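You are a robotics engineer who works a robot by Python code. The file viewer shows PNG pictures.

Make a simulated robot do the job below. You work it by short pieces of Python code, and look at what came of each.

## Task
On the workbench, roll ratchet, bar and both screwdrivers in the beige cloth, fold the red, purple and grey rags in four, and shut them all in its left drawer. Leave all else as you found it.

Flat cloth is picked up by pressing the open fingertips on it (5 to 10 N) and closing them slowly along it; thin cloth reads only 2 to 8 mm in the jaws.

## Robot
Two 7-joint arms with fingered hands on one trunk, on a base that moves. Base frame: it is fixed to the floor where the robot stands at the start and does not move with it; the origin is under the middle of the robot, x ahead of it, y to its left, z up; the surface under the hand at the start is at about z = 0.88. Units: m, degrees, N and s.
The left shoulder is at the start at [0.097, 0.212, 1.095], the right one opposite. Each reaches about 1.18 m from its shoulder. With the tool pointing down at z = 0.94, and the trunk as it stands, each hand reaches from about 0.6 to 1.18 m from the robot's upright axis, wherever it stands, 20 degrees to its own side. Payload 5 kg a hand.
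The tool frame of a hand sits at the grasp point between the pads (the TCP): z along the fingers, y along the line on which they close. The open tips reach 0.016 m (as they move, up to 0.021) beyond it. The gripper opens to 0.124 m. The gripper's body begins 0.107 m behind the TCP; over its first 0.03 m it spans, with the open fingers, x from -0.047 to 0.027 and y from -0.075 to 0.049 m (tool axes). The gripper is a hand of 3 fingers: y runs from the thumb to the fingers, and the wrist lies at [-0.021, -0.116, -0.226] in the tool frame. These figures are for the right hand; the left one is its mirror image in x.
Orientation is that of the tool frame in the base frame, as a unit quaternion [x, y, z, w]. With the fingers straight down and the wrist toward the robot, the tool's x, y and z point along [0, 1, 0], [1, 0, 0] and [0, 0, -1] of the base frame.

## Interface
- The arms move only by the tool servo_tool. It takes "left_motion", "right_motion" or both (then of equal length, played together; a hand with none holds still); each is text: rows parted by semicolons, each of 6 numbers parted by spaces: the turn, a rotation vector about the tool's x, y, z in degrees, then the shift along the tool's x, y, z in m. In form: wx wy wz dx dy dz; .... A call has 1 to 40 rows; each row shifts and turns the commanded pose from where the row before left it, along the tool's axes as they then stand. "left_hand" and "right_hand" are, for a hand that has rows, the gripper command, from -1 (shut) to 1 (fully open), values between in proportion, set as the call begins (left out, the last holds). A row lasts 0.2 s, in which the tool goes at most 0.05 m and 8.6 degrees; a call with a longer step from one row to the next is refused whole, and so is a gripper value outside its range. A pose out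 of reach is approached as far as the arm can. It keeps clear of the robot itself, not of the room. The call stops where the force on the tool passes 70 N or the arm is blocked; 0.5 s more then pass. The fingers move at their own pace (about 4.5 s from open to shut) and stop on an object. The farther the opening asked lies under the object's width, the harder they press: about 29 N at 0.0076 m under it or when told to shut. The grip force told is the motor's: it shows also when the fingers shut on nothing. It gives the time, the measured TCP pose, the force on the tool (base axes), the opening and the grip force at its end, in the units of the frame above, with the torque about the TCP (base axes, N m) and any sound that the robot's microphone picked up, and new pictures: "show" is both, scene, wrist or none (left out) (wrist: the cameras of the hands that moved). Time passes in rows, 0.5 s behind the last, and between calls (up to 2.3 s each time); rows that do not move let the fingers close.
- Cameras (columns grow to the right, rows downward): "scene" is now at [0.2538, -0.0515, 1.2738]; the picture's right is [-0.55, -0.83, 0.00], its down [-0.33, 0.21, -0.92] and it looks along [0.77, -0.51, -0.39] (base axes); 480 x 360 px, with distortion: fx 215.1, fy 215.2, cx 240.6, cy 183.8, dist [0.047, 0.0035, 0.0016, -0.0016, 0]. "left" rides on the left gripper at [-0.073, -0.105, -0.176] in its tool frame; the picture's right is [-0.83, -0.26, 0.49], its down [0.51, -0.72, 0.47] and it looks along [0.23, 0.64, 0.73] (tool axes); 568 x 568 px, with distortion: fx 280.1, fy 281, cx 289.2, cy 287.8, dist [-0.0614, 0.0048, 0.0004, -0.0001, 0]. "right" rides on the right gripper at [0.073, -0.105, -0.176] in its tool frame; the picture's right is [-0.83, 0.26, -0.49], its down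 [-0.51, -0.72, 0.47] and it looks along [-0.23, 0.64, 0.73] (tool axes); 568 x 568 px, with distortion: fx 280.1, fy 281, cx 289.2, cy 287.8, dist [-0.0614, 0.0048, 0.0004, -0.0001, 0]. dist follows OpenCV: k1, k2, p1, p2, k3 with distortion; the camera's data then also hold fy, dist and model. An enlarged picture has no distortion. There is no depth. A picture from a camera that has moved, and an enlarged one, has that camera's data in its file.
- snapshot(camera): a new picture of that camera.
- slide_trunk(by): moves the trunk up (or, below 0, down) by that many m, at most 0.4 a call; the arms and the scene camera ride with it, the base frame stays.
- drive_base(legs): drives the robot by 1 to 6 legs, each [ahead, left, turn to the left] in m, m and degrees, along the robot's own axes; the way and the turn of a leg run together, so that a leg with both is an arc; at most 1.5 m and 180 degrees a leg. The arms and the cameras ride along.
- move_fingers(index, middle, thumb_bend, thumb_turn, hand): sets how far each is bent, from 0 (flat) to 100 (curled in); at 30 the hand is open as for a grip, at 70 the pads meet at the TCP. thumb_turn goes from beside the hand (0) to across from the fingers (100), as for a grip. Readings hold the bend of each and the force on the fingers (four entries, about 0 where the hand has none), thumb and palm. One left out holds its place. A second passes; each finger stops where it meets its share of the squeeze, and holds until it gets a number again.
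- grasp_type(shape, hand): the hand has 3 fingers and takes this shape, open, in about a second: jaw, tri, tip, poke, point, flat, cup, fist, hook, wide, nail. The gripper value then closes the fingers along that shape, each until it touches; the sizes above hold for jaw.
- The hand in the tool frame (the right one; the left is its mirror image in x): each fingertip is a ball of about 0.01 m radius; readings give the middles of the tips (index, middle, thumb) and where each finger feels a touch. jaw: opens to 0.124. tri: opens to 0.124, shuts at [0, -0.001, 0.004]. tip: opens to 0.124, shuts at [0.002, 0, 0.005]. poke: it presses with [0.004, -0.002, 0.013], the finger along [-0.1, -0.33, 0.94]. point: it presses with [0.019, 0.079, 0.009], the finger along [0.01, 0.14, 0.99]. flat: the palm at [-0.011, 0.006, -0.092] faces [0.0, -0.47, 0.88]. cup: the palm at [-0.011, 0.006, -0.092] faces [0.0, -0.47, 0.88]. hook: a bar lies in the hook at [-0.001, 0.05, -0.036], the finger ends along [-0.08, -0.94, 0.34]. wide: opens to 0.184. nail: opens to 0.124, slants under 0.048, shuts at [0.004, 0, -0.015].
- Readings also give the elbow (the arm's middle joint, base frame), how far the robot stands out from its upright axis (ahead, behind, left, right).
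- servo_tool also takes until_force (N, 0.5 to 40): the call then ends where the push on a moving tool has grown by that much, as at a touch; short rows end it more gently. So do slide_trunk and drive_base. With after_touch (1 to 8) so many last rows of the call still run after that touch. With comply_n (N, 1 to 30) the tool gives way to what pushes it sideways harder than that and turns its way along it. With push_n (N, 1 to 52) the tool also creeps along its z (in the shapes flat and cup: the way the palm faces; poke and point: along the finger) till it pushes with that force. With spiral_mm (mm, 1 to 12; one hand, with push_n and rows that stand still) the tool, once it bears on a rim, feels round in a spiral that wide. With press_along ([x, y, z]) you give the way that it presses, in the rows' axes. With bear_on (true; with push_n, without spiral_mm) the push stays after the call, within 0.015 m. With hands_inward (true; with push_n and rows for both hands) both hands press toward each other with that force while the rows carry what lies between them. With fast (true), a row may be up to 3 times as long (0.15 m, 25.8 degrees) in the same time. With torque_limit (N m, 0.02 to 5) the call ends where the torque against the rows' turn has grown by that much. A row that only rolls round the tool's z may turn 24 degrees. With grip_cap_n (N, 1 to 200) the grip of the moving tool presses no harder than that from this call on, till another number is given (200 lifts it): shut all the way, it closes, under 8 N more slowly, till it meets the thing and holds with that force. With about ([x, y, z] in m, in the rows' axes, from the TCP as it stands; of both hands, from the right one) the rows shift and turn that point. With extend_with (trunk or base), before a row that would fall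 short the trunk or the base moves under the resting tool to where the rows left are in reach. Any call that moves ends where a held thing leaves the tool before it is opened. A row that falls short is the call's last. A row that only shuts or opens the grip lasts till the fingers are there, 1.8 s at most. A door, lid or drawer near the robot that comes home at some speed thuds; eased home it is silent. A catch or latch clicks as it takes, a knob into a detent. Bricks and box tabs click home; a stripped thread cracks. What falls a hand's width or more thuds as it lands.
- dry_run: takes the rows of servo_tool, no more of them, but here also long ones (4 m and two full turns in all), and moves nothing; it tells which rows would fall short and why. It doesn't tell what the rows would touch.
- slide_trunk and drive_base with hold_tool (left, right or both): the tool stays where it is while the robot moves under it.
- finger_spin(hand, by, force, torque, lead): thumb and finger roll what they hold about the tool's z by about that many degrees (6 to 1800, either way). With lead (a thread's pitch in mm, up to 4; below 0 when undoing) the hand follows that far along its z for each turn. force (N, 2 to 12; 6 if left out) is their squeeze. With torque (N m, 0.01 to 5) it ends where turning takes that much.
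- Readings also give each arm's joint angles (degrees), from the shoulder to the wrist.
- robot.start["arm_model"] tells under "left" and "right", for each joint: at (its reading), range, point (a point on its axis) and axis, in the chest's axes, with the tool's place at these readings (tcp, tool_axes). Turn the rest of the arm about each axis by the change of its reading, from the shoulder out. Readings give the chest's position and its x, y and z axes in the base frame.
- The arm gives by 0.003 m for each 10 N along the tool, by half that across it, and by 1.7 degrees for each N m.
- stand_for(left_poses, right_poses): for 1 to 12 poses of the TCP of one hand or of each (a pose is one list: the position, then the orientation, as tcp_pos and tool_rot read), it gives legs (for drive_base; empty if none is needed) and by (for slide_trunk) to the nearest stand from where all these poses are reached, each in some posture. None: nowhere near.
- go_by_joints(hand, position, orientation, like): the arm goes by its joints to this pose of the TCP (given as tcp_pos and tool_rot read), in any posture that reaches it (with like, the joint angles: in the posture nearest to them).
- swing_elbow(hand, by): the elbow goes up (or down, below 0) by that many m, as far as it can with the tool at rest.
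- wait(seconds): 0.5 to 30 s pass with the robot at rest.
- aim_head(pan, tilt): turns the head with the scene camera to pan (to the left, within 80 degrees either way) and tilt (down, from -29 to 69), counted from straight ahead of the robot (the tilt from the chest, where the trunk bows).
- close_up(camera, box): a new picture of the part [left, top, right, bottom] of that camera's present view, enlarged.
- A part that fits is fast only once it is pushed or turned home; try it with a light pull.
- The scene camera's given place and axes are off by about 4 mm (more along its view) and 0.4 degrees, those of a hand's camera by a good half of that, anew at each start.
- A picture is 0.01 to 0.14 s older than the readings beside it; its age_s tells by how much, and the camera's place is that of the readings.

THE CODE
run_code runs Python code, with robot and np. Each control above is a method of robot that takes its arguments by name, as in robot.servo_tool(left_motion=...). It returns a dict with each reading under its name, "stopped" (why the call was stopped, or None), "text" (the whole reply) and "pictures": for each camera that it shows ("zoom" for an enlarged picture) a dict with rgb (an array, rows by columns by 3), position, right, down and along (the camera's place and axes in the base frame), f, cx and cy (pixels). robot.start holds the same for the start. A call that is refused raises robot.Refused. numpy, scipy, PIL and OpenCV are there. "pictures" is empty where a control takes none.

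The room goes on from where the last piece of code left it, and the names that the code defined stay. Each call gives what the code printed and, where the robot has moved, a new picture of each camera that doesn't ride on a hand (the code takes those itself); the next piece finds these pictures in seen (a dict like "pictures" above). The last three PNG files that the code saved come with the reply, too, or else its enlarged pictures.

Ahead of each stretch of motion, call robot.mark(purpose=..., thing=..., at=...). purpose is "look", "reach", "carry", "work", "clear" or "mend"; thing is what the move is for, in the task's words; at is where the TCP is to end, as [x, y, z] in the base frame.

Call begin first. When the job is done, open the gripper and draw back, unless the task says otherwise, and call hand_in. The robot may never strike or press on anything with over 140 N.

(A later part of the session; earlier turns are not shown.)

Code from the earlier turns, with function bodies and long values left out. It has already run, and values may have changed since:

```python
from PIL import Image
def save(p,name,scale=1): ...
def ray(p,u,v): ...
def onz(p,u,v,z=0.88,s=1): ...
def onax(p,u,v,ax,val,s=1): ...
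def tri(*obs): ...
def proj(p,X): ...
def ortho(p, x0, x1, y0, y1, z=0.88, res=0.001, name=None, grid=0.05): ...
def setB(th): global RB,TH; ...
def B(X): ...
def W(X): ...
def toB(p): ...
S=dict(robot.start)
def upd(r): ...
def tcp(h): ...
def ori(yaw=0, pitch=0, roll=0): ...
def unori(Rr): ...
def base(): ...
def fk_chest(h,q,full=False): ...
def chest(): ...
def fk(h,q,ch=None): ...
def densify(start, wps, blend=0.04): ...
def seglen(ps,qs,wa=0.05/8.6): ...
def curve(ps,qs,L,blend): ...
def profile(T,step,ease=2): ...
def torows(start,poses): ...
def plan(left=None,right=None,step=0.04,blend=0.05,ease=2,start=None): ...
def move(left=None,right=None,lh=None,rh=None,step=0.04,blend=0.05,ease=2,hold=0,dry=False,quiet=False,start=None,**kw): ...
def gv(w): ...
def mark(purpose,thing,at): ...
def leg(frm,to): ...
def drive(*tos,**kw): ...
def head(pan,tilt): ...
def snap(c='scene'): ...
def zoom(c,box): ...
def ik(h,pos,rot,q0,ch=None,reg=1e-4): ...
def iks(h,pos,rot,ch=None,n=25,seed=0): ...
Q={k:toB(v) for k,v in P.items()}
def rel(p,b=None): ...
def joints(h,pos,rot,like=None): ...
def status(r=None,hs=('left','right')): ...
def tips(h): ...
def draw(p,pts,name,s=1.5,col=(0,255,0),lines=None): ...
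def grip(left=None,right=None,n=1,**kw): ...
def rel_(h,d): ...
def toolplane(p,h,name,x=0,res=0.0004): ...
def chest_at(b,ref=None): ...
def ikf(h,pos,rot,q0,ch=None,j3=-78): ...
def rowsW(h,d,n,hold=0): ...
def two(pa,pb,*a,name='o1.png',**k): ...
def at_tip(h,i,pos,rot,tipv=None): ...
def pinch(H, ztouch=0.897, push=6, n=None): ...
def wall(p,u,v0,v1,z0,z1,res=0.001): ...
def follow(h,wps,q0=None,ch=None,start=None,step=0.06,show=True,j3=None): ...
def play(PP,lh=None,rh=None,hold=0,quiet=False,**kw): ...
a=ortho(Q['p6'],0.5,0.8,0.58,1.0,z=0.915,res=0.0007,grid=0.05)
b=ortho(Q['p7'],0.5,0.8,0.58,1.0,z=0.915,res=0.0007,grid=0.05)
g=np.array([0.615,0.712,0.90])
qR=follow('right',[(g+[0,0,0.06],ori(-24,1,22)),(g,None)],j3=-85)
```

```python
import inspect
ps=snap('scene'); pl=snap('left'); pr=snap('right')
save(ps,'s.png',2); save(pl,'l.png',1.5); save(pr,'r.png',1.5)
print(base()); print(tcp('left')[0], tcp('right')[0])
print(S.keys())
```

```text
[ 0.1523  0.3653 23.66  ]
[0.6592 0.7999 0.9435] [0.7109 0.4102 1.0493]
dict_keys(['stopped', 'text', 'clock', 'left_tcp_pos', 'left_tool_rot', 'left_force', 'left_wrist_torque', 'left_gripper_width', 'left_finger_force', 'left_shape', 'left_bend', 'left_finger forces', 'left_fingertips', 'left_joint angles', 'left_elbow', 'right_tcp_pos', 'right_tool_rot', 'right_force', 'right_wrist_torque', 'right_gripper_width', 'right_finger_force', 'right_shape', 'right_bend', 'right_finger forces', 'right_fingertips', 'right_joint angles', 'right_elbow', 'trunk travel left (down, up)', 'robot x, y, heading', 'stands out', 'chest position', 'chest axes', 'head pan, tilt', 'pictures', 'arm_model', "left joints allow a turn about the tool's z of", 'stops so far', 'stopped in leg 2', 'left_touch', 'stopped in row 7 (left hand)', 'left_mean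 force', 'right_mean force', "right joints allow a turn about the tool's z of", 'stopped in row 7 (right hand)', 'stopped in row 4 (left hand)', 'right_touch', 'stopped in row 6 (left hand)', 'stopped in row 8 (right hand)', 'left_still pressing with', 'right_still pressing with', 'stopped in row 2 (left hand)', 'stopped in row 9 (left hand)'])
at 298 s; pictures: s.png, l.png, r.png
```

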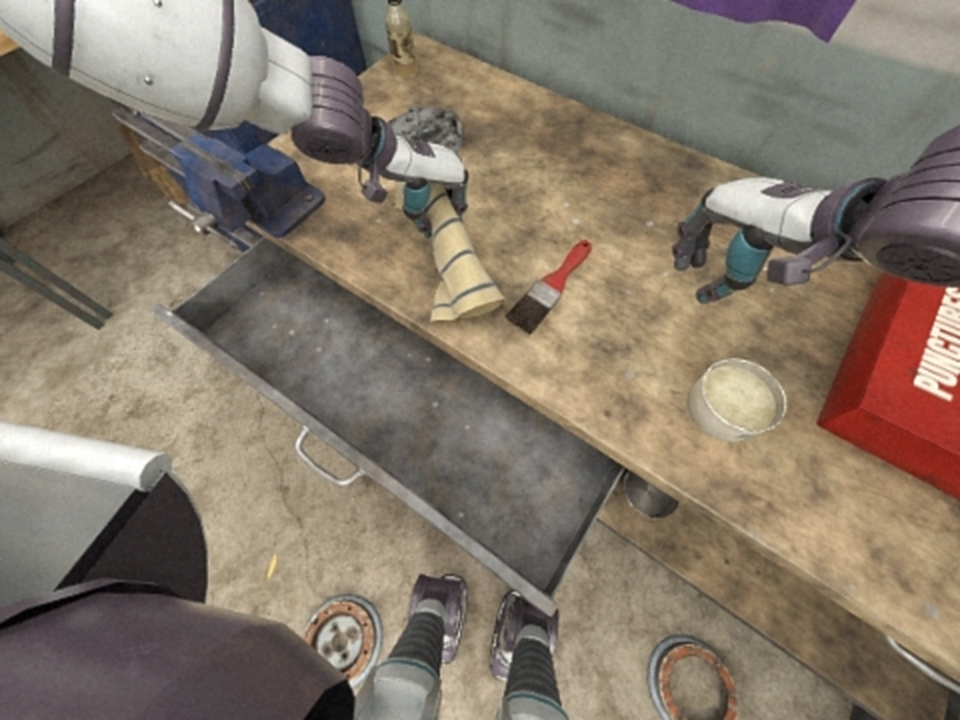

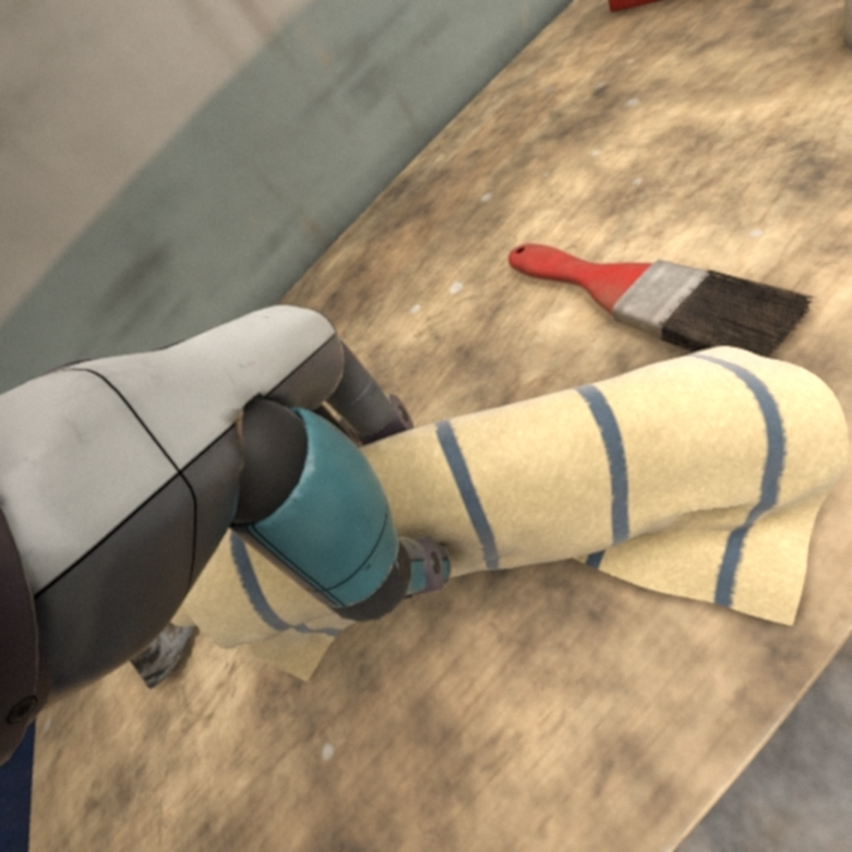

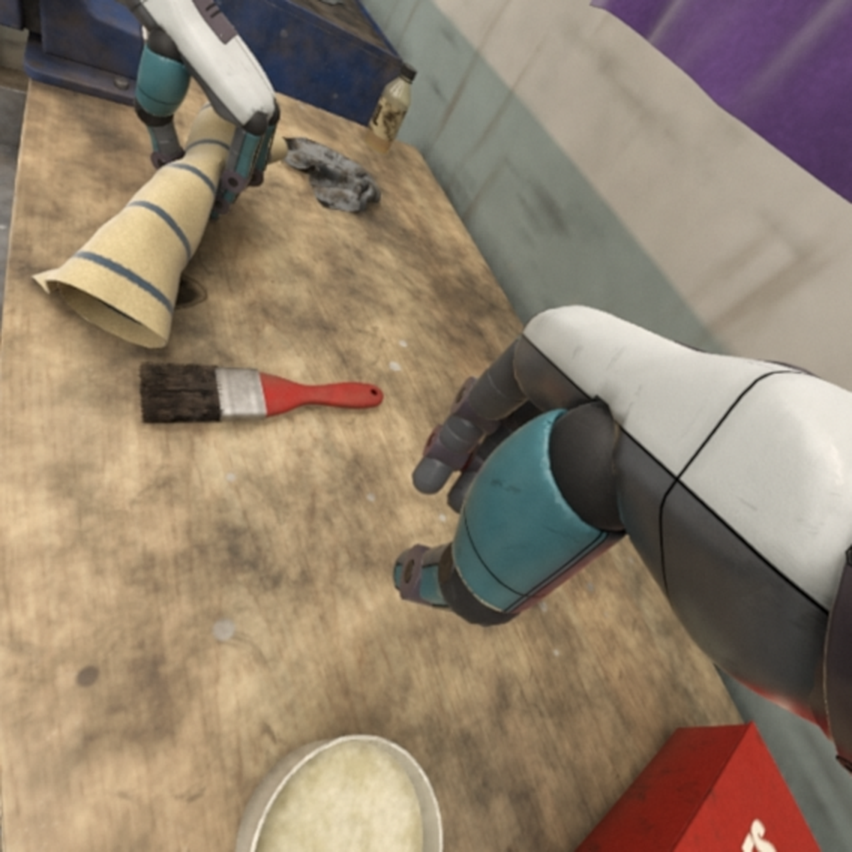

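```python
z1=zoom('right',[0,40,200,240]); save(z1,'z1.png',1)
z2=zoom('scene',[180,70,290,180]); save(z2,'z2.png',1)
ortho(ps,0.25,1.0,0.3,1.2,z=0.90,res=0.001,name='o.png')
print(tips('left'))
print(S['text'])
```

```text
[[0.6662 0.7876 0.9375]
 [0.6662 0.8155 0.94  ]
 [0.64   0.8129 0.9402]]
clock: 0.0
left_tcp_pos: [0.8536, -0.0076, 1.0845]
left_tool_rot: [0.706, 0.708, 0.0, 0.003]
left_force: [0.0, 0.0, 0.0]
left_wrist_torque: [0.0, 0.0, 0.0]
left_gripper_width: 0.1238
left_finger_force: 0.1
left_shape: jaw
left_bend: [30.0, 30.0, 30.0, 97.0]
left_finger forces: [0.1, 0.1, 0.1, 0.0, 0.0, 0.0]
left_fingertips: [[-0.0085, 0.071, 0.0045], [0.0164, 0.0718, 0.0056], [-0.0005, -0.0719, 0.0022]]
left_joint angles: [126.3, 22.7, -64.1, 89.8, 56.3, -98.0, 57.1]
left_elbow: [0.5511, 0.3659, 1.1149]
right_tcp_pos: [0.5406, -0.5931, 1.0476]
right_tool_rot: [0.706, 0.708, 0.0, 0.004]
right_force: [0.0, 0.0, 0.0]
right_wrist_torque: [0.0, 0.0, 0.0]
right_gripper_width: 0.1238
right_finger_force: 0.0
right_shape: jaw
right_bend: [30.0, 30.0, 30.0, 97.0]
right_finger forces: [0.0, 0.0, 0.0, 0.0, 0.0, 0.0]
right_fingertips: [[0.0088, 0.071, 0.004], [-0.0155, 0.0719, 0.0054], [0.0002, -0.0714, 0.0011]]
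right_joint angles: [50.7, 142.3, -36.2, 116.2, -32.1, 26.0, 160.1]
right_elbow: [0.0311, -0.5211, 1.455]
trunk travel left (down, up): [-0.284, 0.28]
robot x, y, heading: [-0.0011, -0.0016, 0.2]
stands out: [0.95, 0.3, 0.46, 0.69]
chest position: [0.0812, -0.0001, 1.1064]
chest axes: [[0.8117, 0.0002, -0.5841], [-0.0002, 1.0, 0.0], [0.5841, 0.0001, 0.8117]]
head pan, tilt: [-33.4, 22.9]
at 298 s; pictures: z1.png, z2.png, o.png
```

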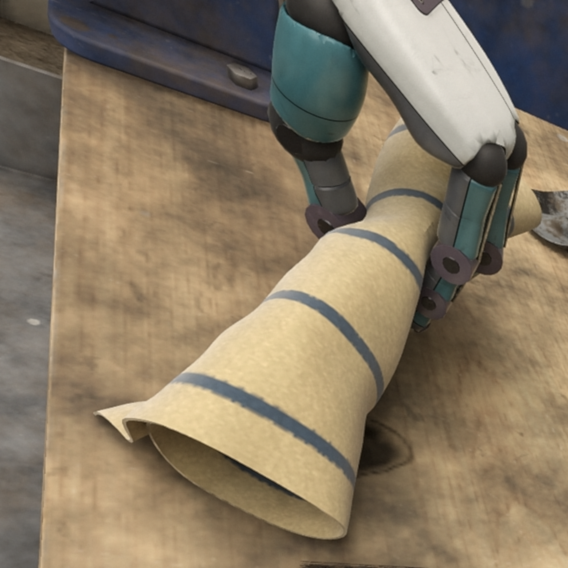

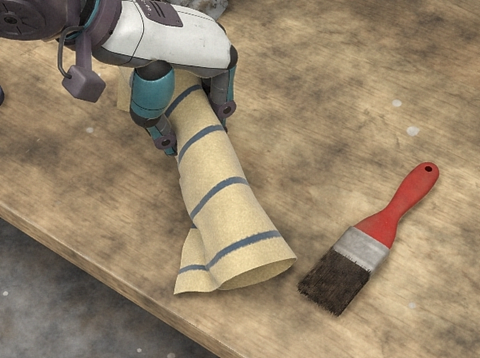

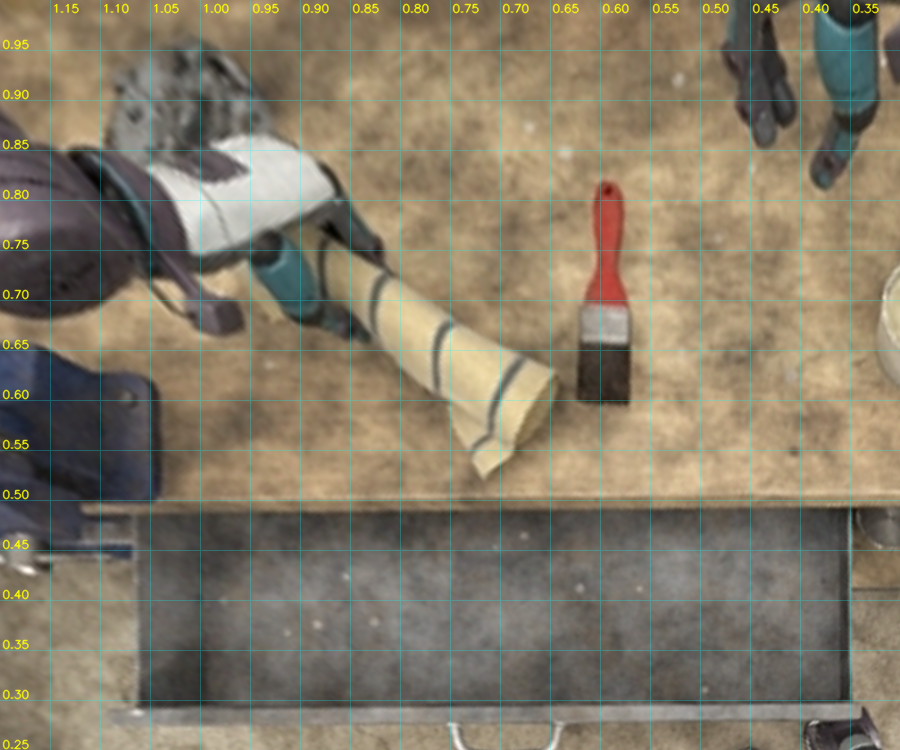

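```python
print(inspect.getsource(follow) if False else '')
ch=chest_at(base())
for vl in (0.88,0.93):
    print('== vl',vl)
    wl=[((0.605,0.825,0.93),ori(-6,1,-20)),((0.58,0.84,0.99),ori(-3,1,-20)),((0.41,vl,0.98),ori(0,1,-20)),((0.42,vl,0.86),ori(0,1,-20)),((0.39,vl,0.765),ori(0,1,-20))]
    wr=[((0.62,0.70,1.0),ori(-6,1,22)),((0.595,0.735,0.90),ori(-6,1,22)),((0.575,0.75,0.99),ori(-3,1,22)),((0.41,vl-0.09,0.98),ori(0,1,22)),((0.42,vl-0.09,0.86),ori(0,1,22)),((0.39,vl-0.09,0.765),ori(0,1,22))]
    follow('left',[(np.array(p),r) for p,r in wl])
    follow('right',[(np.array(p),r) for p,r in wr])
```

```text
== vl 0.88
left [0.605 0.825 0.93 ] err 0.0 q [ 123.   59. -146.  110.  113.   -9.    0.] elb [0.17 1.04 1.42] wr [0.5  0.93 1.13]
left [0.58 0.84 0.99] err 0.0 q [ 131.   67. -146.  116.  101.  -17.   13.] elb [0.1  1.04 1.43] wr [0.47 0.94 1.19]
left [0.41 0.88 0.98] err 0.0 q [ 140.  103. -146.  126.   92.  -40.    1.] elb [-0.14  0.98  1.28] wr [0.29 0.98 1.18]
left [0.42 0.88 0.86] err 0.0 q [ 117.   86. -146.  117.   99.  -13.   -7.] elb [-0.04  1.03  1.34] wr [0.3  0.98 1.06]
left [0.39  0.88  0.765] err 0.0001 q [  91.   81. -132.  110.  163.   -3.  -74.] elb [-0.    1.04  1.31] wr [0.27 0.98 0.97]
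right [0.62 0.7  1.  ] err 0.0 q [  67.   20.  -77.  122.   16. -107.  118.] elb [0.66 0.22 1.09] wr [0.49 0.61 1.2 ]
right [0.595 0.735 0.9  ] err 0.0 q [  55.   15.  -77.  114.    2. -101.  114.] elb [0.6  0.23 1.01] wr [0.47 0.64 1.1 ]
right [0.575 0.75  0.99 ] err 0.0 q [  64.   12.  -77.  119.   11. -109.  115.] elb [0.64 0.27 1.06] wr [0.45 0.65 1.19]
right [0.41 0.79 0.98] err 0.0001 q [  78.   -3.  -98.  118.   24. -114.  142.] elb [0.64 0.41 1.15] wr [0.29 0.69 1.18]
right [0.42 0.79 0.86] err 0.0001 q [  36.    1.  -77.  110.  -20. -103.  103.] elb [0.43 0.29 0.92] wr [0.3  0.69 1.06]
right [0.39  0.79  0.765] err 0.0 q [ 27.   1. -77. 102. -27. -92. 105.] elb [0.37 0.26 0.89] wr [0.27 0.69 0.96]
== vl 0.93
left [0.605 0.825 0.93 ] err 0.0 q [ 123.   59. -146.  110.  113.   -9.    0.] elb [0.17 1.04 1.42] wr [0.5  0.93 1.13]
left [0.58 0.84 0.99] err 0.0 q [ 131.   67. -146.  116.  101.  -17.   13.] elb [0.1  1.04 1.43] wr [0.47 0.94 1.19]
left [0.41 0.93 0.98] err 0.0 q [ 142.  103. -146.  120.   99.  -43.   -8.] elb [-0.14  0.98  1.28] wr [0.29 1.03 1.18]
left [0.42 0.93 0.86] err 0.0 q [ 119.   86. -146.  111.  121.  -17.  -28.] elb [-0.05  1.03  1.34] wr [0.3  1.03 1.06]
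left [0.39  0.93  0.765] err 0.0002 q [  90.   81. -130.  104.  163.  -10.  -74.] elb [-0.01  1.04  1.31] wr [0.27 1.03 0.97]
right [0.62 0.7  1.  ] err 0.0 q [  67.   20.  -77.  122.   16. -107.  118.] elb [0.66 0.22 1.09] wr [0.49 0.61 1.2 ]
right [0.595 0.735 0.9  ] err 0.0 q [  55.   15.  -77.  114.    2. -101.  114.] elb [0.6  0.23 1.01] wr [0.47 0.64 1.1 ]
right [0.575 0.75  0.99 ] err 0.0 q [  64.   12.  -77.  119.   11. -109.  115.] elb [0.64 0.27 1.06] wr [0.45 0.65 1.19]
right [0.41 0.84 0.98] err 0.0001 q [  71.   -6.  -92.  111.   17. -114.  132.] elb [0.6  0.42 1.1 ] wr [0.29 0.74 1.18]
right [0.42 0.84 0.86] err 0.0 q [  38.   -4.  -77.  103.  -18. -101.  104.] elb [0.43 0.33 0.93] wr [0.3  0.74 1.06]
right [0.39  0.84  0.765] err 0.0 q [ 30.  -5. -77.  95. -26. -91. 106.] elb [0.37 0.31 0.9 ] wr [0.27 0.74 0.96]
at 298 s; pictures: none, as the robot has not moved
```

```python
print([ (j['range']) for j in robot.start['arm_model']['right']['joints']] if 'joints' in robot.start['arm_model']['right'] else robot.start['arm_model']['right'])
print(B(np.array(S['right_elbow'])), S['right_joint angles'])
vl=0.91
for j3 in (-77,-90,-100,-115):
    print('== j3',j3)
    wr=[((0.64,0.66,1.0),ori(10,1,22)),((0.60,0.735,0.90),ori(0,1,22)),((0.575,0.75,0.945),ori(4,1,22)),((0.44,vl-0.09,0.94),ori(6,1,22)),((0.43,vl-0.09,0.86),ori(4,1,22)),((0.39,vl-0.09,0.765),ori(0,1,22))]
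    follow('right',[(np.array(p),r) for p,r in wr],j3=j3)
```

```text
{'at': [50.71, 142.27, -36.21, 116.23, -32.13, 26.05, 160.07], 'range': [[-66.0, 170.0], [-23.0, 147.0], [-147.0, 147.0], [2.0, 144.0], [-164.0, 164.0], [-115.0, 115.0], [-172.0, 172.0]], 'point': [[0.02, -0.128, 0.0], [0.02, -0.2117, 0.0], [-0.0679, -0.2996, 0.0719], [-0.2445, -0.5213, 0.2538], [-0.1132, -0.5694, 0.2951], [0.181, -0.6141, 0.3352], [0.2337, -0.6142, 0.3191]], 'axis': [[0.0, -1.0, 0.0], [-0.6332, 0.0, -0.774], [-0.6121, -0.612, 0.5008], [-0.0081, 0.6381, 0.7699], [0.9798, -0.1487, 0.1336], [0.0993, 0.9422, 0.3201], [0.9565, -0.0017, -0.2919]], 'slides': [False, False, False, False, False, False, False], 'tcp': [0.4073, -0.5934, 0.2208], 'tool_axes': [[-0.0002, 1.0, -0.0063], [0.8087, 0.0038, 0.5882], [0.5882, -0.005, -0.8087]]}
[ 0.6086 -0.1436  1.2821] [79.1, 69.7, -77.3, 136.8, 48.8, -59.8, 48.1]
== j3 -77
right [0.64 0.66 1.  ] err 0.0 q [ 69.  32. -77. 127.  22. -90. 106.] elb [0.68 0.12 1.12] wr [0.54 0.54 1.2 ]
right [0.6   0.735 0.9  ] err 0.0 q [ 56.  17. -77. 114.   4. -96. 110.] elb [0.61 0.21 1.02] wr [0.48 0.63 1.1 ]
right [0.575 0.75  0.945] err 0.0 q [ 59.  15. -77. 118.   8. -99. 108.] elb [0.62 0.24 1.04] wr [0.46 0.64 1.14]
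right [0.44 0.82 0.94] err 0.0 q [  47.   -1.  -77.  113.   -7. -106.  101.] elb [0.5  0.33 0.96] wr [0.33 0.7  1.14]
right [0.43 0.82 0.86] err 0.0 q [ 39.  -0. -77. 107. -16. -99. 101.] elb [0.45 0.3  0.93] wr [0.32 0.71 1.06]
right [0.39  0.82  0.765] err 0.0 q [ 28.  -3. -77.  98. -27. -91. 105.] elb [0.37 0.29 0.9 ] wr [0.27 0.72 0.96]
== j3 -90
right [0.64 0.66 1.  ] err 0.0 q [ 81.  33. -90. 127.  26. -85. 116.] elb [0.72 0.13 1.2 ] wr [0.54 0.54 1.2 ]
right [0.6   0.735 0.9  ] err 0.0 q [ 69.  19. -90. 114.  13. -94. 123.] elb [0.67 0.23 1.09] wr [0.48 0.63 1.1 ]
right [0.575 0.75  0.945] err 0.0 q [ 73.  17. -90. 118.  17. -96. 122.] elb [0.68 0.25 1.12] wr [0.46 0.64 1.14]
right [0.44 0.82 0.94] err 0.0 q [  65.    1.  -90.  113.    9. -106.  121.] elb [0.6  0.36 1.06] wr [0.33 0.7  1.14]
right [0.43 0.82 0.86] err 0.0 q [  54.    1.  -90.  107.   -2. -101.  118.] elb [0.54 0.33 0.99] wr [0.32 0.71 1.06]
right [0.39  0.82  0.765] err 0.0 q [ 42.  -1. -90.  98. -14. -97. 120.] elb [0.46 0.32 0.94] wr [0.27 0.72 0.96]
== j3 -100
right [0.64 0.66 1.  ] err 0.0 q [  91.   32. -100.  127.   29.  -81.  124.] elb [0.73 0.14 1.26] wr [0.54 0.54 1.2 ]
right [0.6   0.735 0.9  ] err 0.0 q [  79.   18. -100.  114.   19.  -91.  133.] elb [0.7  0.25 1.16] wr [0.48 0.63 1.1 ]
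right [0.575 0.75  0.945] err 0.0 q [  84.   16. -100.  118.   24.  -92.  132.] elb [0.71 0.27 1.19] wr [0.46 0.64 1.14]
right [0.44 0.82 0.94] err 0.0 q [  78.   -0. -100.  113.   21. -102.  135.] elb [0.64 0.39 1.15] wr [0.33 0.7  1.14]
right [0.43 0.82 0.86] err 0.0 q [  66.    0. -100.  107.   10. -101.  131.] elb [0.6  0.37 1.06] wr [0.32 0.71 1.06]
right [0.39  0.82  0.765] err 0.0 q [  53.   -2. -100.   98.   -3.  -98.  131.] elb [0.52 0.35 0.99] wr [0.27 0.72 0.96]
== j3 -115
right [0.64 0.66 1.  ] err 0.0 q [ 106.   28. -115.  127.   32.  -74.  136.] elb [0.74 0.18 1.36] wr [0.54 0.54 1.2 ]
right [0.6   0.735 0.9  ] err 0.0 q [  94.   13. -115.  114.   28.  -85.  147.] elb [0.72 0.3  1.26] wr [0.48 0.63 1.1 ]
right [0.575 0.75  0.945] err 0.0 q [  99.   11. -115.  118.   32.  -84.  147.] elb [0.72 0.32 1.31] wr [0.46 0.64 1.14]
right [0.44 0.82 0.94] err 0.0 q [  98.   -7. -115.  113.   37.  -91.  155.] elb [0.66 0.45 1.3 ] wr [0.33 0.7  1.14]
right [0.43 0.82 0.86] err 0.0 q [  85.   -6. -115.  107.   26.  -94.  151.] elb [0.64 0.43 1.19] wr [0.32 0.71 1.06]
right [0.39  0.82  0.765] err 0.0 q [  69.   -7. -115.   98.   14.  -97.  149.] elb [0.58 0.42 1.08] wr [0.27 0.72 0.96]
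at 298 s; pictures: none, as the robot has not moved
```

```python
import time
out=follow('right',[(np.array((0.635,0.60,1.03)),ori(12,1,20))],j3=-104)
print(type(out), out if not isinstance(out,(list,tuple)) else out[-1])
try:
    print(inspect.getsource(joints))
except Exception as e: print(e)
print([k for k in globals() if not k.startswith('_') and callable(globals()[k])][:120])
```

```text
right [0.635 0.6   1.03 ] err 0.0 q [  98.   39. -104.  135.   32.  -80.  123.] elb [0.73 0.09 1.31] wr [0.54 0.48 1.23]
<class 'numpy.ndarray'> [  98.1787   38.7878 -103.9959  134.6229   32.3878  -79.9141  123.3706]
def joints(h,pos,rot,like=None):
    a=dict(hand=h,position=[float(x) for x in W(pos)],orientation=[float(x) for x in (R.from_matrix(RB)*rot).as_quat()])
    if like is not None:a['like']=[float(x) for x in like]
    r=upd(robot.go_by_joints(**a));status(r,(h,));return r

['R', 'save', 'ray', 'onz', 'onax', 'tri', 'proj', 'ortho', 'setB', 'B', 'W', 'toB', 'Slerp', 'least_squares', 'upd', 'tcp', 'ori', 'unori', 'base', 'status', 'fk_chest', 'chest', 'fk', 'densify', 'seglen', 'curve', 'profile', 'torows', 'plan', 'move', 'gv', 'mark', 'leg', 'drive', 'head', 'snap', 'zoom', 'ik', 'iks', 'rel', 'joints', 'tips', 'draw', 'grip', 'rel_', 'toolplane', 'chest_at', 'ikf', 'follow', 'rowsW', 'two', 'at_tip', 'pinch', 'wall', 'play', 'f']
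at 298 s; pictures: none, as the robot has not moved
```

```python
def jpath(h,q1,q0=None,n=6,ch=None):
    q0=np.array(S[h+'_joint angles'] if q0 is None else q0,float)
    for t in np.linspace(0,1,n):
        p,Rt,pts=fk(h,q0+(q1-q0)*t,ch); print(round(t,2),p.round(3),'z',Rt[:,2].round(2),'elb',pts[3].round(2),'wr',pts[5].round(2))
qR=out
jpath('right',qR)
```

```text
0.0 [0.71  0.41  1.049] z [ 0.03  0.04 -1.  ] elb [ 0.61 -0.14  1.28] wr [0.64 0.3  1.27]
0.2 [0.692 0.454 1.04 ] z [-0.04  0.09 -1.  ] elb [ 0.64 -0.1   1.27] wr [0.63 0.34 1.26]
0.4 [0.675 0.496 1.034] z [-0.09  0.14 -0.99] elb [ 0.67 -0.06  1.28] wr [0.61 0.38 1.25]
0.6 [0.659 0.534 1.03 ] z [-0.11  0.2  -0.97] elb [ 0.7  -0.01  1.28] wr [0.59 0.42 1.25]
0.8 [0.646 0.569 1.029] z [-0.1   0.26 -0.96] elb [0.72 0.04 1.3 ] wr [0.56 0.45 1.24]
1.0 [0.635 0.6   1.03 ] z [-0.06  0.34 -0.94] elb [0.73 0.09 1.31] wr [0.54 0.48 1.23]
at 298 s; pictures: none, as the robot has not moved
```

```python
mark('reach','roll of tools in the beige cloth',(0.60,0.735,0.908))
joints('right',np.array((0.635,0.60,1.03)),ori(12,1,20),like=qR)
Lw=[(np.array((0.607,0.83,0.94)),ori(-4,1,-19))]
Rw=[(np.array((0.60,0.705,0.995)),ori(-2,1,22))]
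move(left=Lw,right=Rw,dry=True,step=0.015)
```

```text
+ left_touch : [[-0.0074, 0.0066, -0.0027], None, [0.0035, -0.0159, -0.008]]
right p [0.6356 0.6004 1.0298] y [0.98 0.21 0.02] z [-0.05  0.34 -0.94] F [ 0.1 -0.1  0.2] w 0.0277 gf 0.0 q [98, 39, -103, 135, 32, -80, 123] elb [0.73 0.09 1.31]
base [ 0.152  0.365 23.66 ] t 300.7 trunk 0.026
13 rows: every row is in reach
left fingertips at the last pose, as now bent (base frame): [[0.804, 0.638, 0.936], [0.803, 0.664, 0.93], [0.778, 0.662, 0.935]]
right fingertips at the last pose, as now bent (base frame): [[0.784, 0.533, 0.994], [0.777, 0.512, 0.985], [0.733, 0.54, 0.991]]
at 301 s; pictures: scene
```

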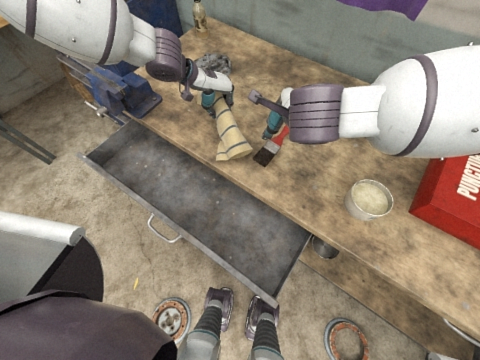

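```python
move(left=Lw,right=Rw,rh=gv(0.105),step=0.015)
ps=snap('scene'); pl=snap('left'); pr=snap('right')
save(ps,'s.png',2); save(pl,'l.png',1.5); save(pr,'r.png',1.5)
```

```text
+ left_touch : [[-0.0069, 0.007, -0.0029], None, [0.0033, -0.0156, -0.0108]]
left p [0.6074 0.8302 0.939 ] y [ 1.   -0.07  0.02] z [-0.   -0.33 -0.95] F [ 0.8  0.1 -5.1] w 0.0047 gf 29.0 q [113, 65, -130, 111, 91, -18, 18] elb [0.13 1.05 1.37]
right p [0.5996 0.7048 0.9948] y [ 1.   -0.03  0.02] z [ 0.03  0.37 -0.93] F [1.  0.6 0.2] w 0.108 gf 0.0 q [91, 20, -101, 124, 31, -96, 138] elb [0.73 0.25 1.25]
base [ 0.152  0.365 23.66 ] t 304.4 trunk 0.026
at 305 s; pictures: scene, s.png, l.png, r.png
```

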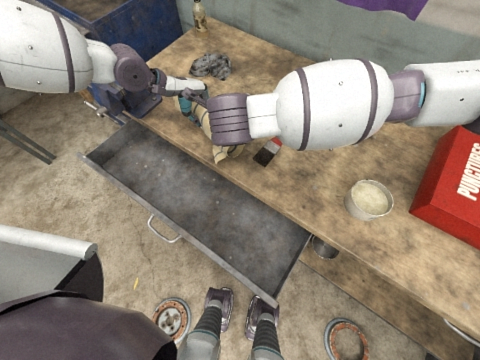

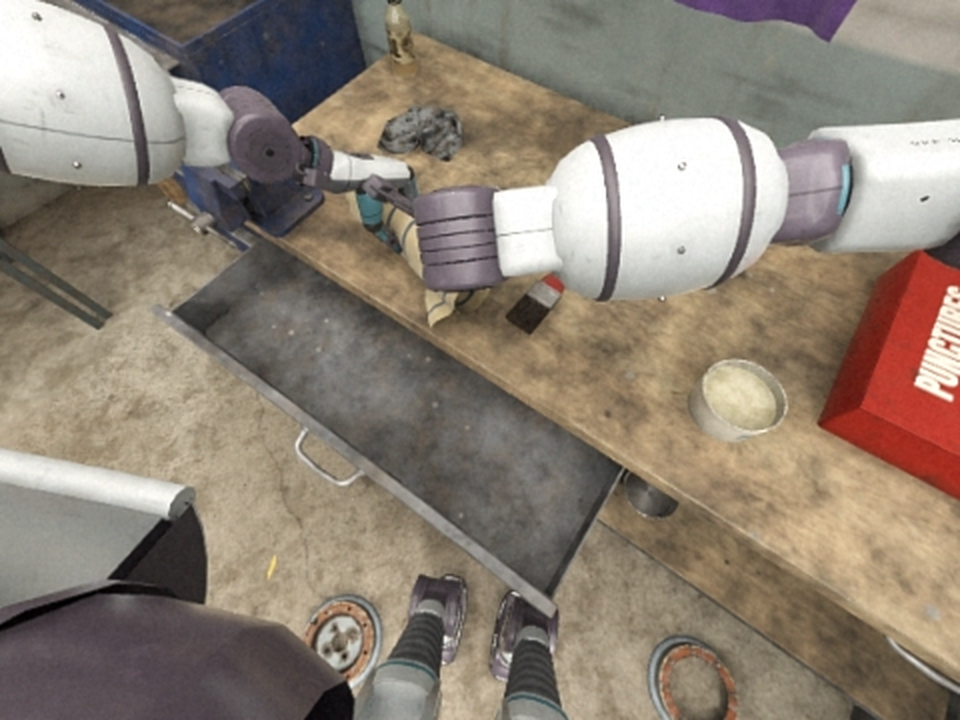

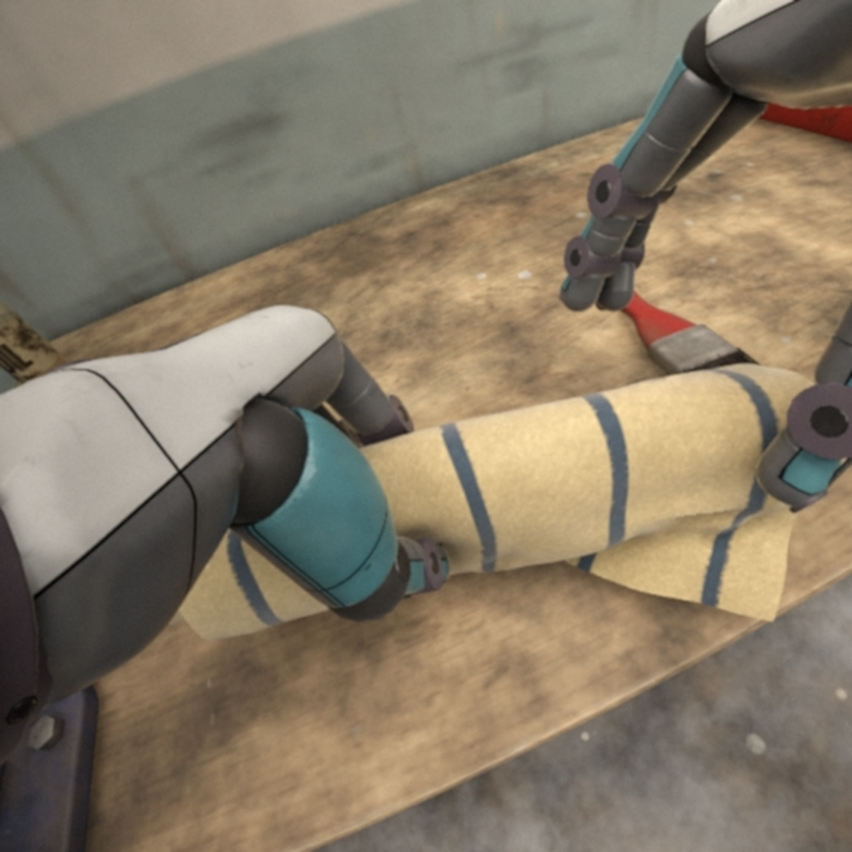

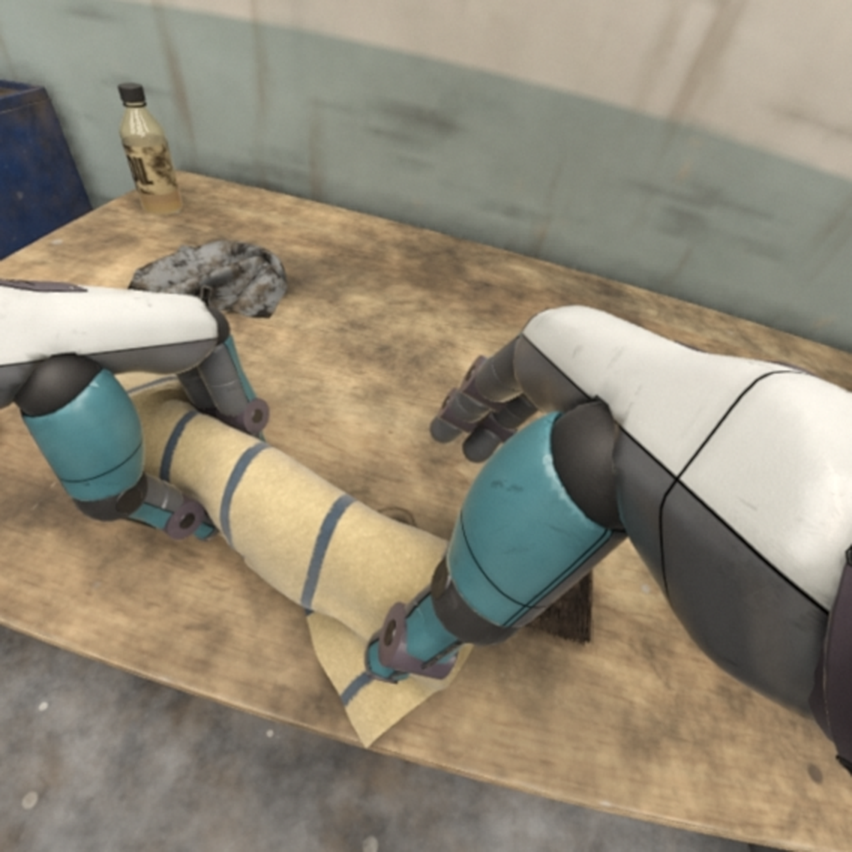

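```python
print(tri((pl,773,619,1.5),(pr,367,747,1.5)))  # tail corner
print(tri((pl,617,541,1.5),(pr,309,610,1.5)))  # stripe 2 near-bottom
print(tri((pl,489,570,1.5),(pr,226,543,1.5)))
print(tri((pl,596,396,1.5),(pr,347,497,1.5)))
print(tri((pl,448,426,1.5),(pr,262,444,1.5)))
print(S['left_wrist_torque'],B(np.array(S['left_wrist_torque'])))
pts=[np.array((0.60,v,z)) for v in (0.70,0.74,0.78) for z in (0.90,0.93,0.96)]
draw(pl,pts,'l.png'); draw(pr,pts,'r.png')
```

```text
(array([0.5067, 0.7064, 0.9108]), [0.0019, 0.0019])
(array([0.5567, 0.7575, 0.9426]), [0.0025, 0.0025])
(array([0.5713, 0.8149, 0.9474]), [0.002, 0.002])
(array([0.5954, 0.7506, 0.9989]), [0.0001, 0.0001])
(array([0.6157, 0.8078, 0.9922]), [0.0003, 0.0003])
[0.09, 0.08, -0.06] [ 0.067   0.1001 -0.06  ]
at 305 s; pictures: l.png, r.png
```

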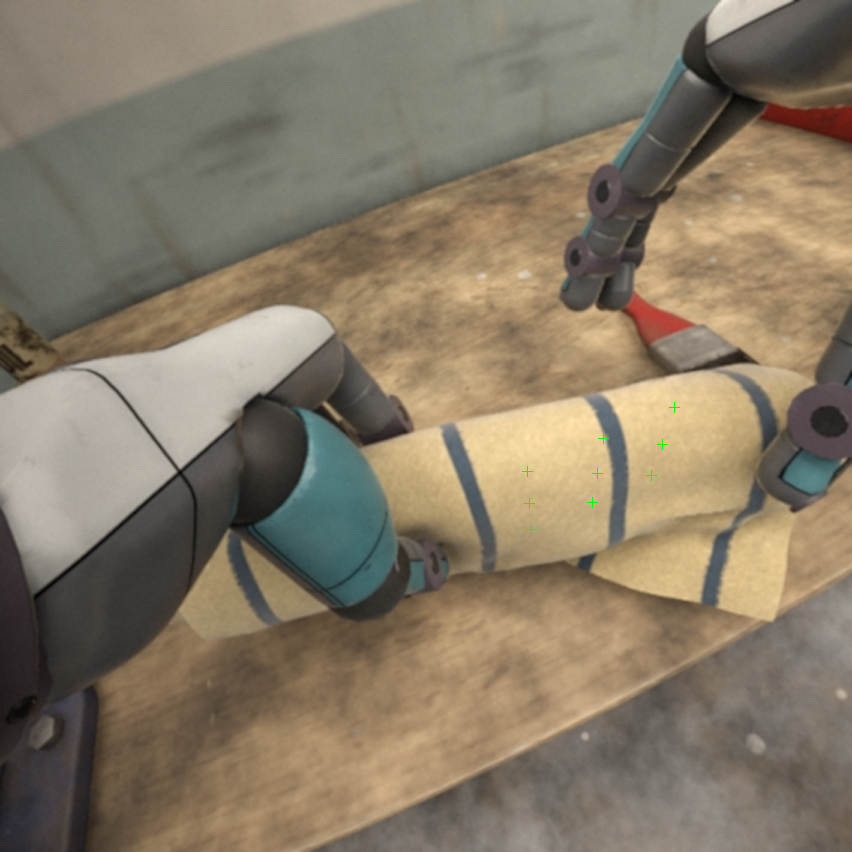

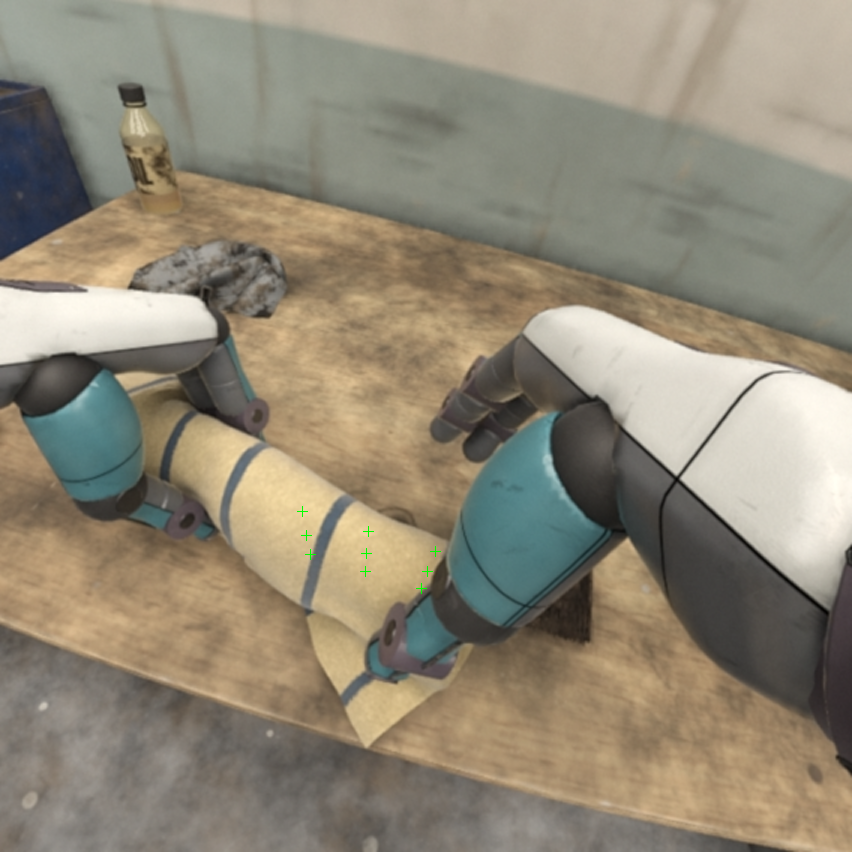

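```python
mark('carry','roll of tools in the beige cloth',(0.43,0.89,0.85))
p0,r0=tcp('left')
Lw=[(p0+np.array((-0.004,0.004,0.0)),ori(-3,1,-19)),(np.array((0.52,0.865,0.94)),ori(6,1,-18)),(np.array((0.435,0.875,0.925)),ori(9,1,-17)),(np.array((0.43,0.885,0.845)),ori(9,1,-17))]
Rw=[(np.array((0.605,0.655,1.065)),ori(4,3,20)),(np.array((0.63,0.58,1.10)),ori(14,8,14)),(np.array((0.655,0.51,1.12)),ori(24,14,8)),(np.array((0.67,0.46,1.13)),ori(32,20,4))]
follow('left',Lw); follow('right',Rw)
move(left=Lw,right=Rw,dry=True,step=0.018)
```

```text
left [0.603 0.834 0.939] err 0.0 q [ 113.   66. -130.  112.   88.  -18.   21.] elb [0.13 1.05 1.37] wr [0.49 0.93 1.14]
left [0.52  0.865 0.94 ] err 0.0 q [ 114.   80. -130.  121.   68.  -22.   38.] elb [0.01 1.04 1.35] wr [0.39 0.94 1.15]
left [0.435 0.875 0.925] err 0.0 q [ 111.   92. -130.  126.   63.  -24.   35.] elb [-0.09  1.01  1.33] wr [0.3  0.94 1.13]
left [0.43  0.885 0.845] err 0.0 q [ 100.   86. -130.  120.   46.  -13.   50.] elb [-0.04  1.03  1.33] wr [0.3  0.95 1.05]
right [0.605 0.655 1.065] err 0.0 q [ 100.   26. -101.  133.   37.  -94.  134.] elb [0.74 0.19 1.32] wr [0.49 0.55 1.26]
right [0.63 0.58 1.1 ] err 0.0 q [ 104.   38. -101.  140.   36.  -90.  119.] elb [0.74 0.1  1.36] wr [0.51 0.47 1.3 ]
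right [0.655 0.51  1.12 ] err 0.0178 q [ 107.   50. -101.  143.   37.  -82.  101.] elb [0.71 0.   1.37] wr [0.54 0.41 1.31]
right [0.67 0.46 1.13] err 0.04 q [ 107.   62. -100.  143.   37.  -68.   84.] elb [ 0.66 -0.09  1.36] wr [0.59 0.35 1.32]
22 rows: right hand would fall short: row 15, 16, 17, 18, 19, 20, 21 (row 15: joint 4 at its end (1 is at the shoulder); short by 0.009 m and 1.0 degrees; the last pose is in reach with the trunk moved by -0.35 m; with extend_with the robot looks for a place from which the rows are in reach)
left fingertips at the last pose, as now bent (base frame): [[0.649, 0.737, 0.842], [0.641, 0.762, 0.837], [0.617, 0.755, 0.841]]
right fingertips at the last pose, as now bent (base frame): [[0.818, 0.302, 1.147], [0.825, 0.279, 1.145], [0.708, 0.259, 1.105]]
at 305 s; pictures: scene
```

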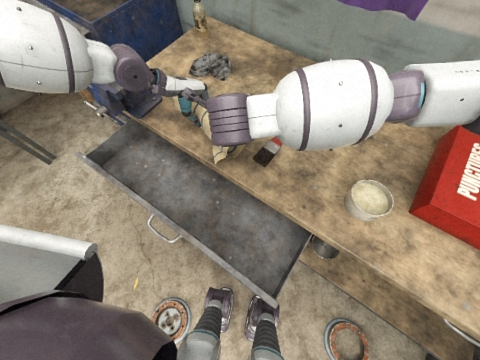

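```python
Rw=[(np.array((0.61,0.66,1.06)),ori(4,3,20)),(np.array((0.67,0.61,1.085)),ori(14,8,14)),(np.array((0.73,0.58,1.095)),ori(24,14,8)),(np.array((0.78,0.56,1.10)),ori(30,20,4))]
follow('right',Rw)
r=move(left=Lw,right=Rw,dry=True,step=0.018)
if 'every row is in reach' in r['text']:
    move(left=Lw,right=Rw,step=0.018,rh=gv(0.07))
    ps=snap('scene'); pl=snap('left')
    save(ps,'s.png',2); save(pl,'l.png',1.5)
```

```text
right [0.61 0.66 1.06] err 0.0 q [ 100.   26. -101.  131.   37.  -94.  134.] elb [0.74 0.2  1.32] wr [0.49 0.55 1.26]
right [0.67  0.61  1.085] err 0.0 q [ 103.   37. -101.  133.   35.  -85.  116.] elb [0.74 0.11 1.35] wr [0.55 0.5  1.28]
right [0.73  0.58  1.095] err 0.0 q [ 103.   45. -101.  132.   31.  -76.  100.] elb [0.72 0.04 1.35] wr [0.6  0.46 1.28]
right [0.78 0.56 1.1 ] err 0.0 q [ 102.   50. -101.  130.   24.  -69.   91.] elb [0.71 0.   1.34] wr [0.64 0.44 1.27]
21 rows: every row is in reach
left fingertips at the last pose, as now bent (base frame): [[0.649, 0.737, 0.842], [0.641, 0.762, 0.837], [0.617, 0.754, 0.841]]
right fingertips at the last pose, as now bent (base frame): [[0.95, 0.369, 1.117], [0.957, 0.346, 1.115], [0.839, 0.33, 1.075]]
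  + left_touch : [[-0.0077, 0.0065, -0.0028], None, [0.0051, -0.0177, -0.0106]]
left p [0.4299 0.8834 0.8454] y [0.99 0.16 0.01] z [ 0.06 -0.29 -0.96] F [ 1.  -0.3 -6.1] w 0.0036 gf 29.5 q [95, 86, -125, 120, 48, -14, 48] elb [-0.04  1.03  1.33]
right p [0.7795 0.5595 1.0994] y [0.82 0.46 0.34] z [ 0.26  0.23 -0.94] F [0.1 0.  0.1] w 0.0691 gf 0.1 q [107, 49, -107, 130, 24, -68, 96] elb [0.71 0.01 1.37]
base [ 0.152  0.365 23.66 ] t 310.3 trunk 0.026
at 310 s; pictures: scene, s.png, l.png
```

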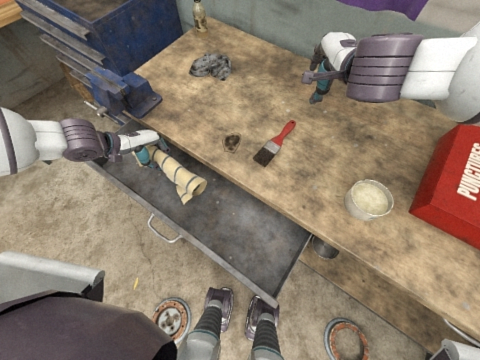

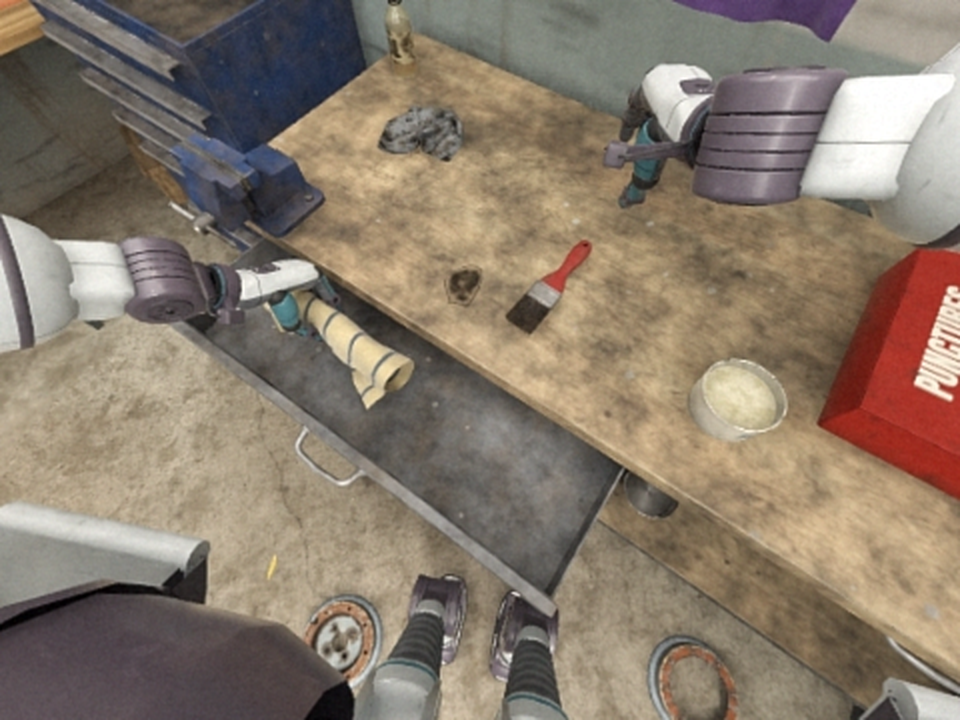

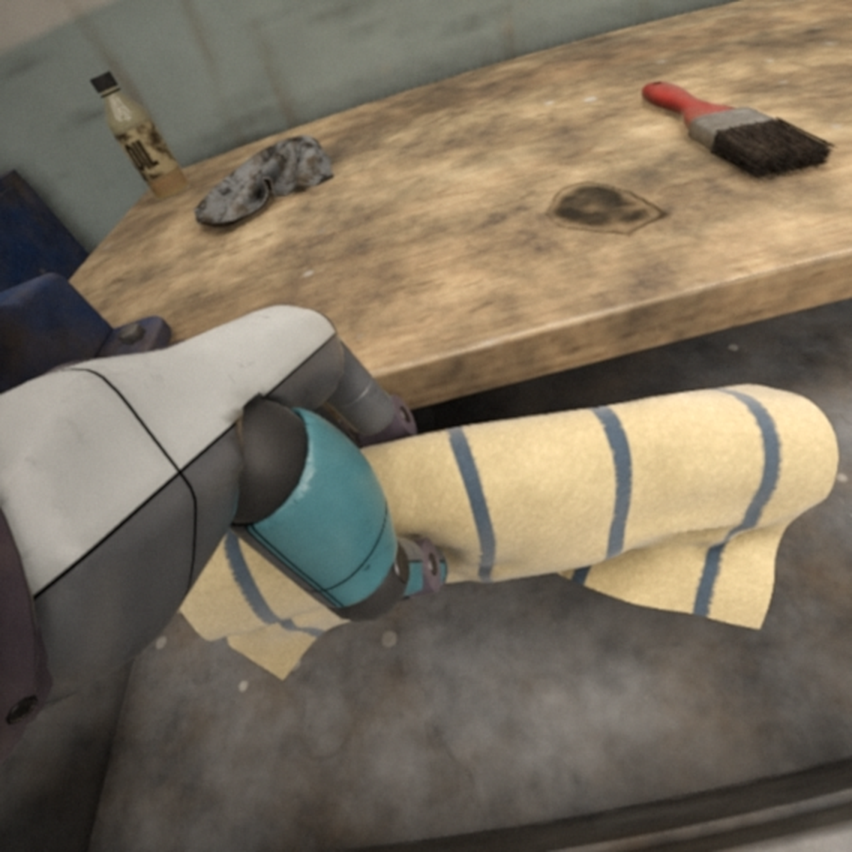

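```python
mark('carry','roll of tools in the beige cloth',(0.42,0.918,0.76))
move(left=[(np.array((0.435,0.905,0.81)),ori(8,1,-16)),(np.array((0.428,0.915,0.78)),ori(8,1,-15)),(np.array((0.418,0.918,0.745)),ori(8,1,-15))],step=0.008,until_force=8)
ps=snap('scene'); pl=snap('left')
save(ps,'s.png',2); save(pl,'l.png',1.5)
```

```text
STOPPED: stopped in row 16 (left hand): the force on the tool changed by as much as was asked; the commanded pose now lies on the row's line, as far along as the tool got
  + left_touch : [[-0.0096, 0.0067, -0.002], None, [0.0054, -0.0172, -0.0115]]
  + stopped in row 16 (left hand) : the force on the tool changed by as much as was asked; the commanded pose now lies on the row's line, as far along as the tool got
left p [0.4205 0.9178 0.7536] y [0.99 0.14 0.02] z [ 0.05 -0.25 -0.97] F [ 0.8 -0.7 -1.6] w 0.004 gf 29.1 q [72, 80, -110, 108, 27, -7, 64] elb [-0.01  1.03  1.28]
base [ 0.152  0.365 23.66 ] t 315.6 trunk 0.027
at 316 s; pictures: scene, s.png, l.png
```

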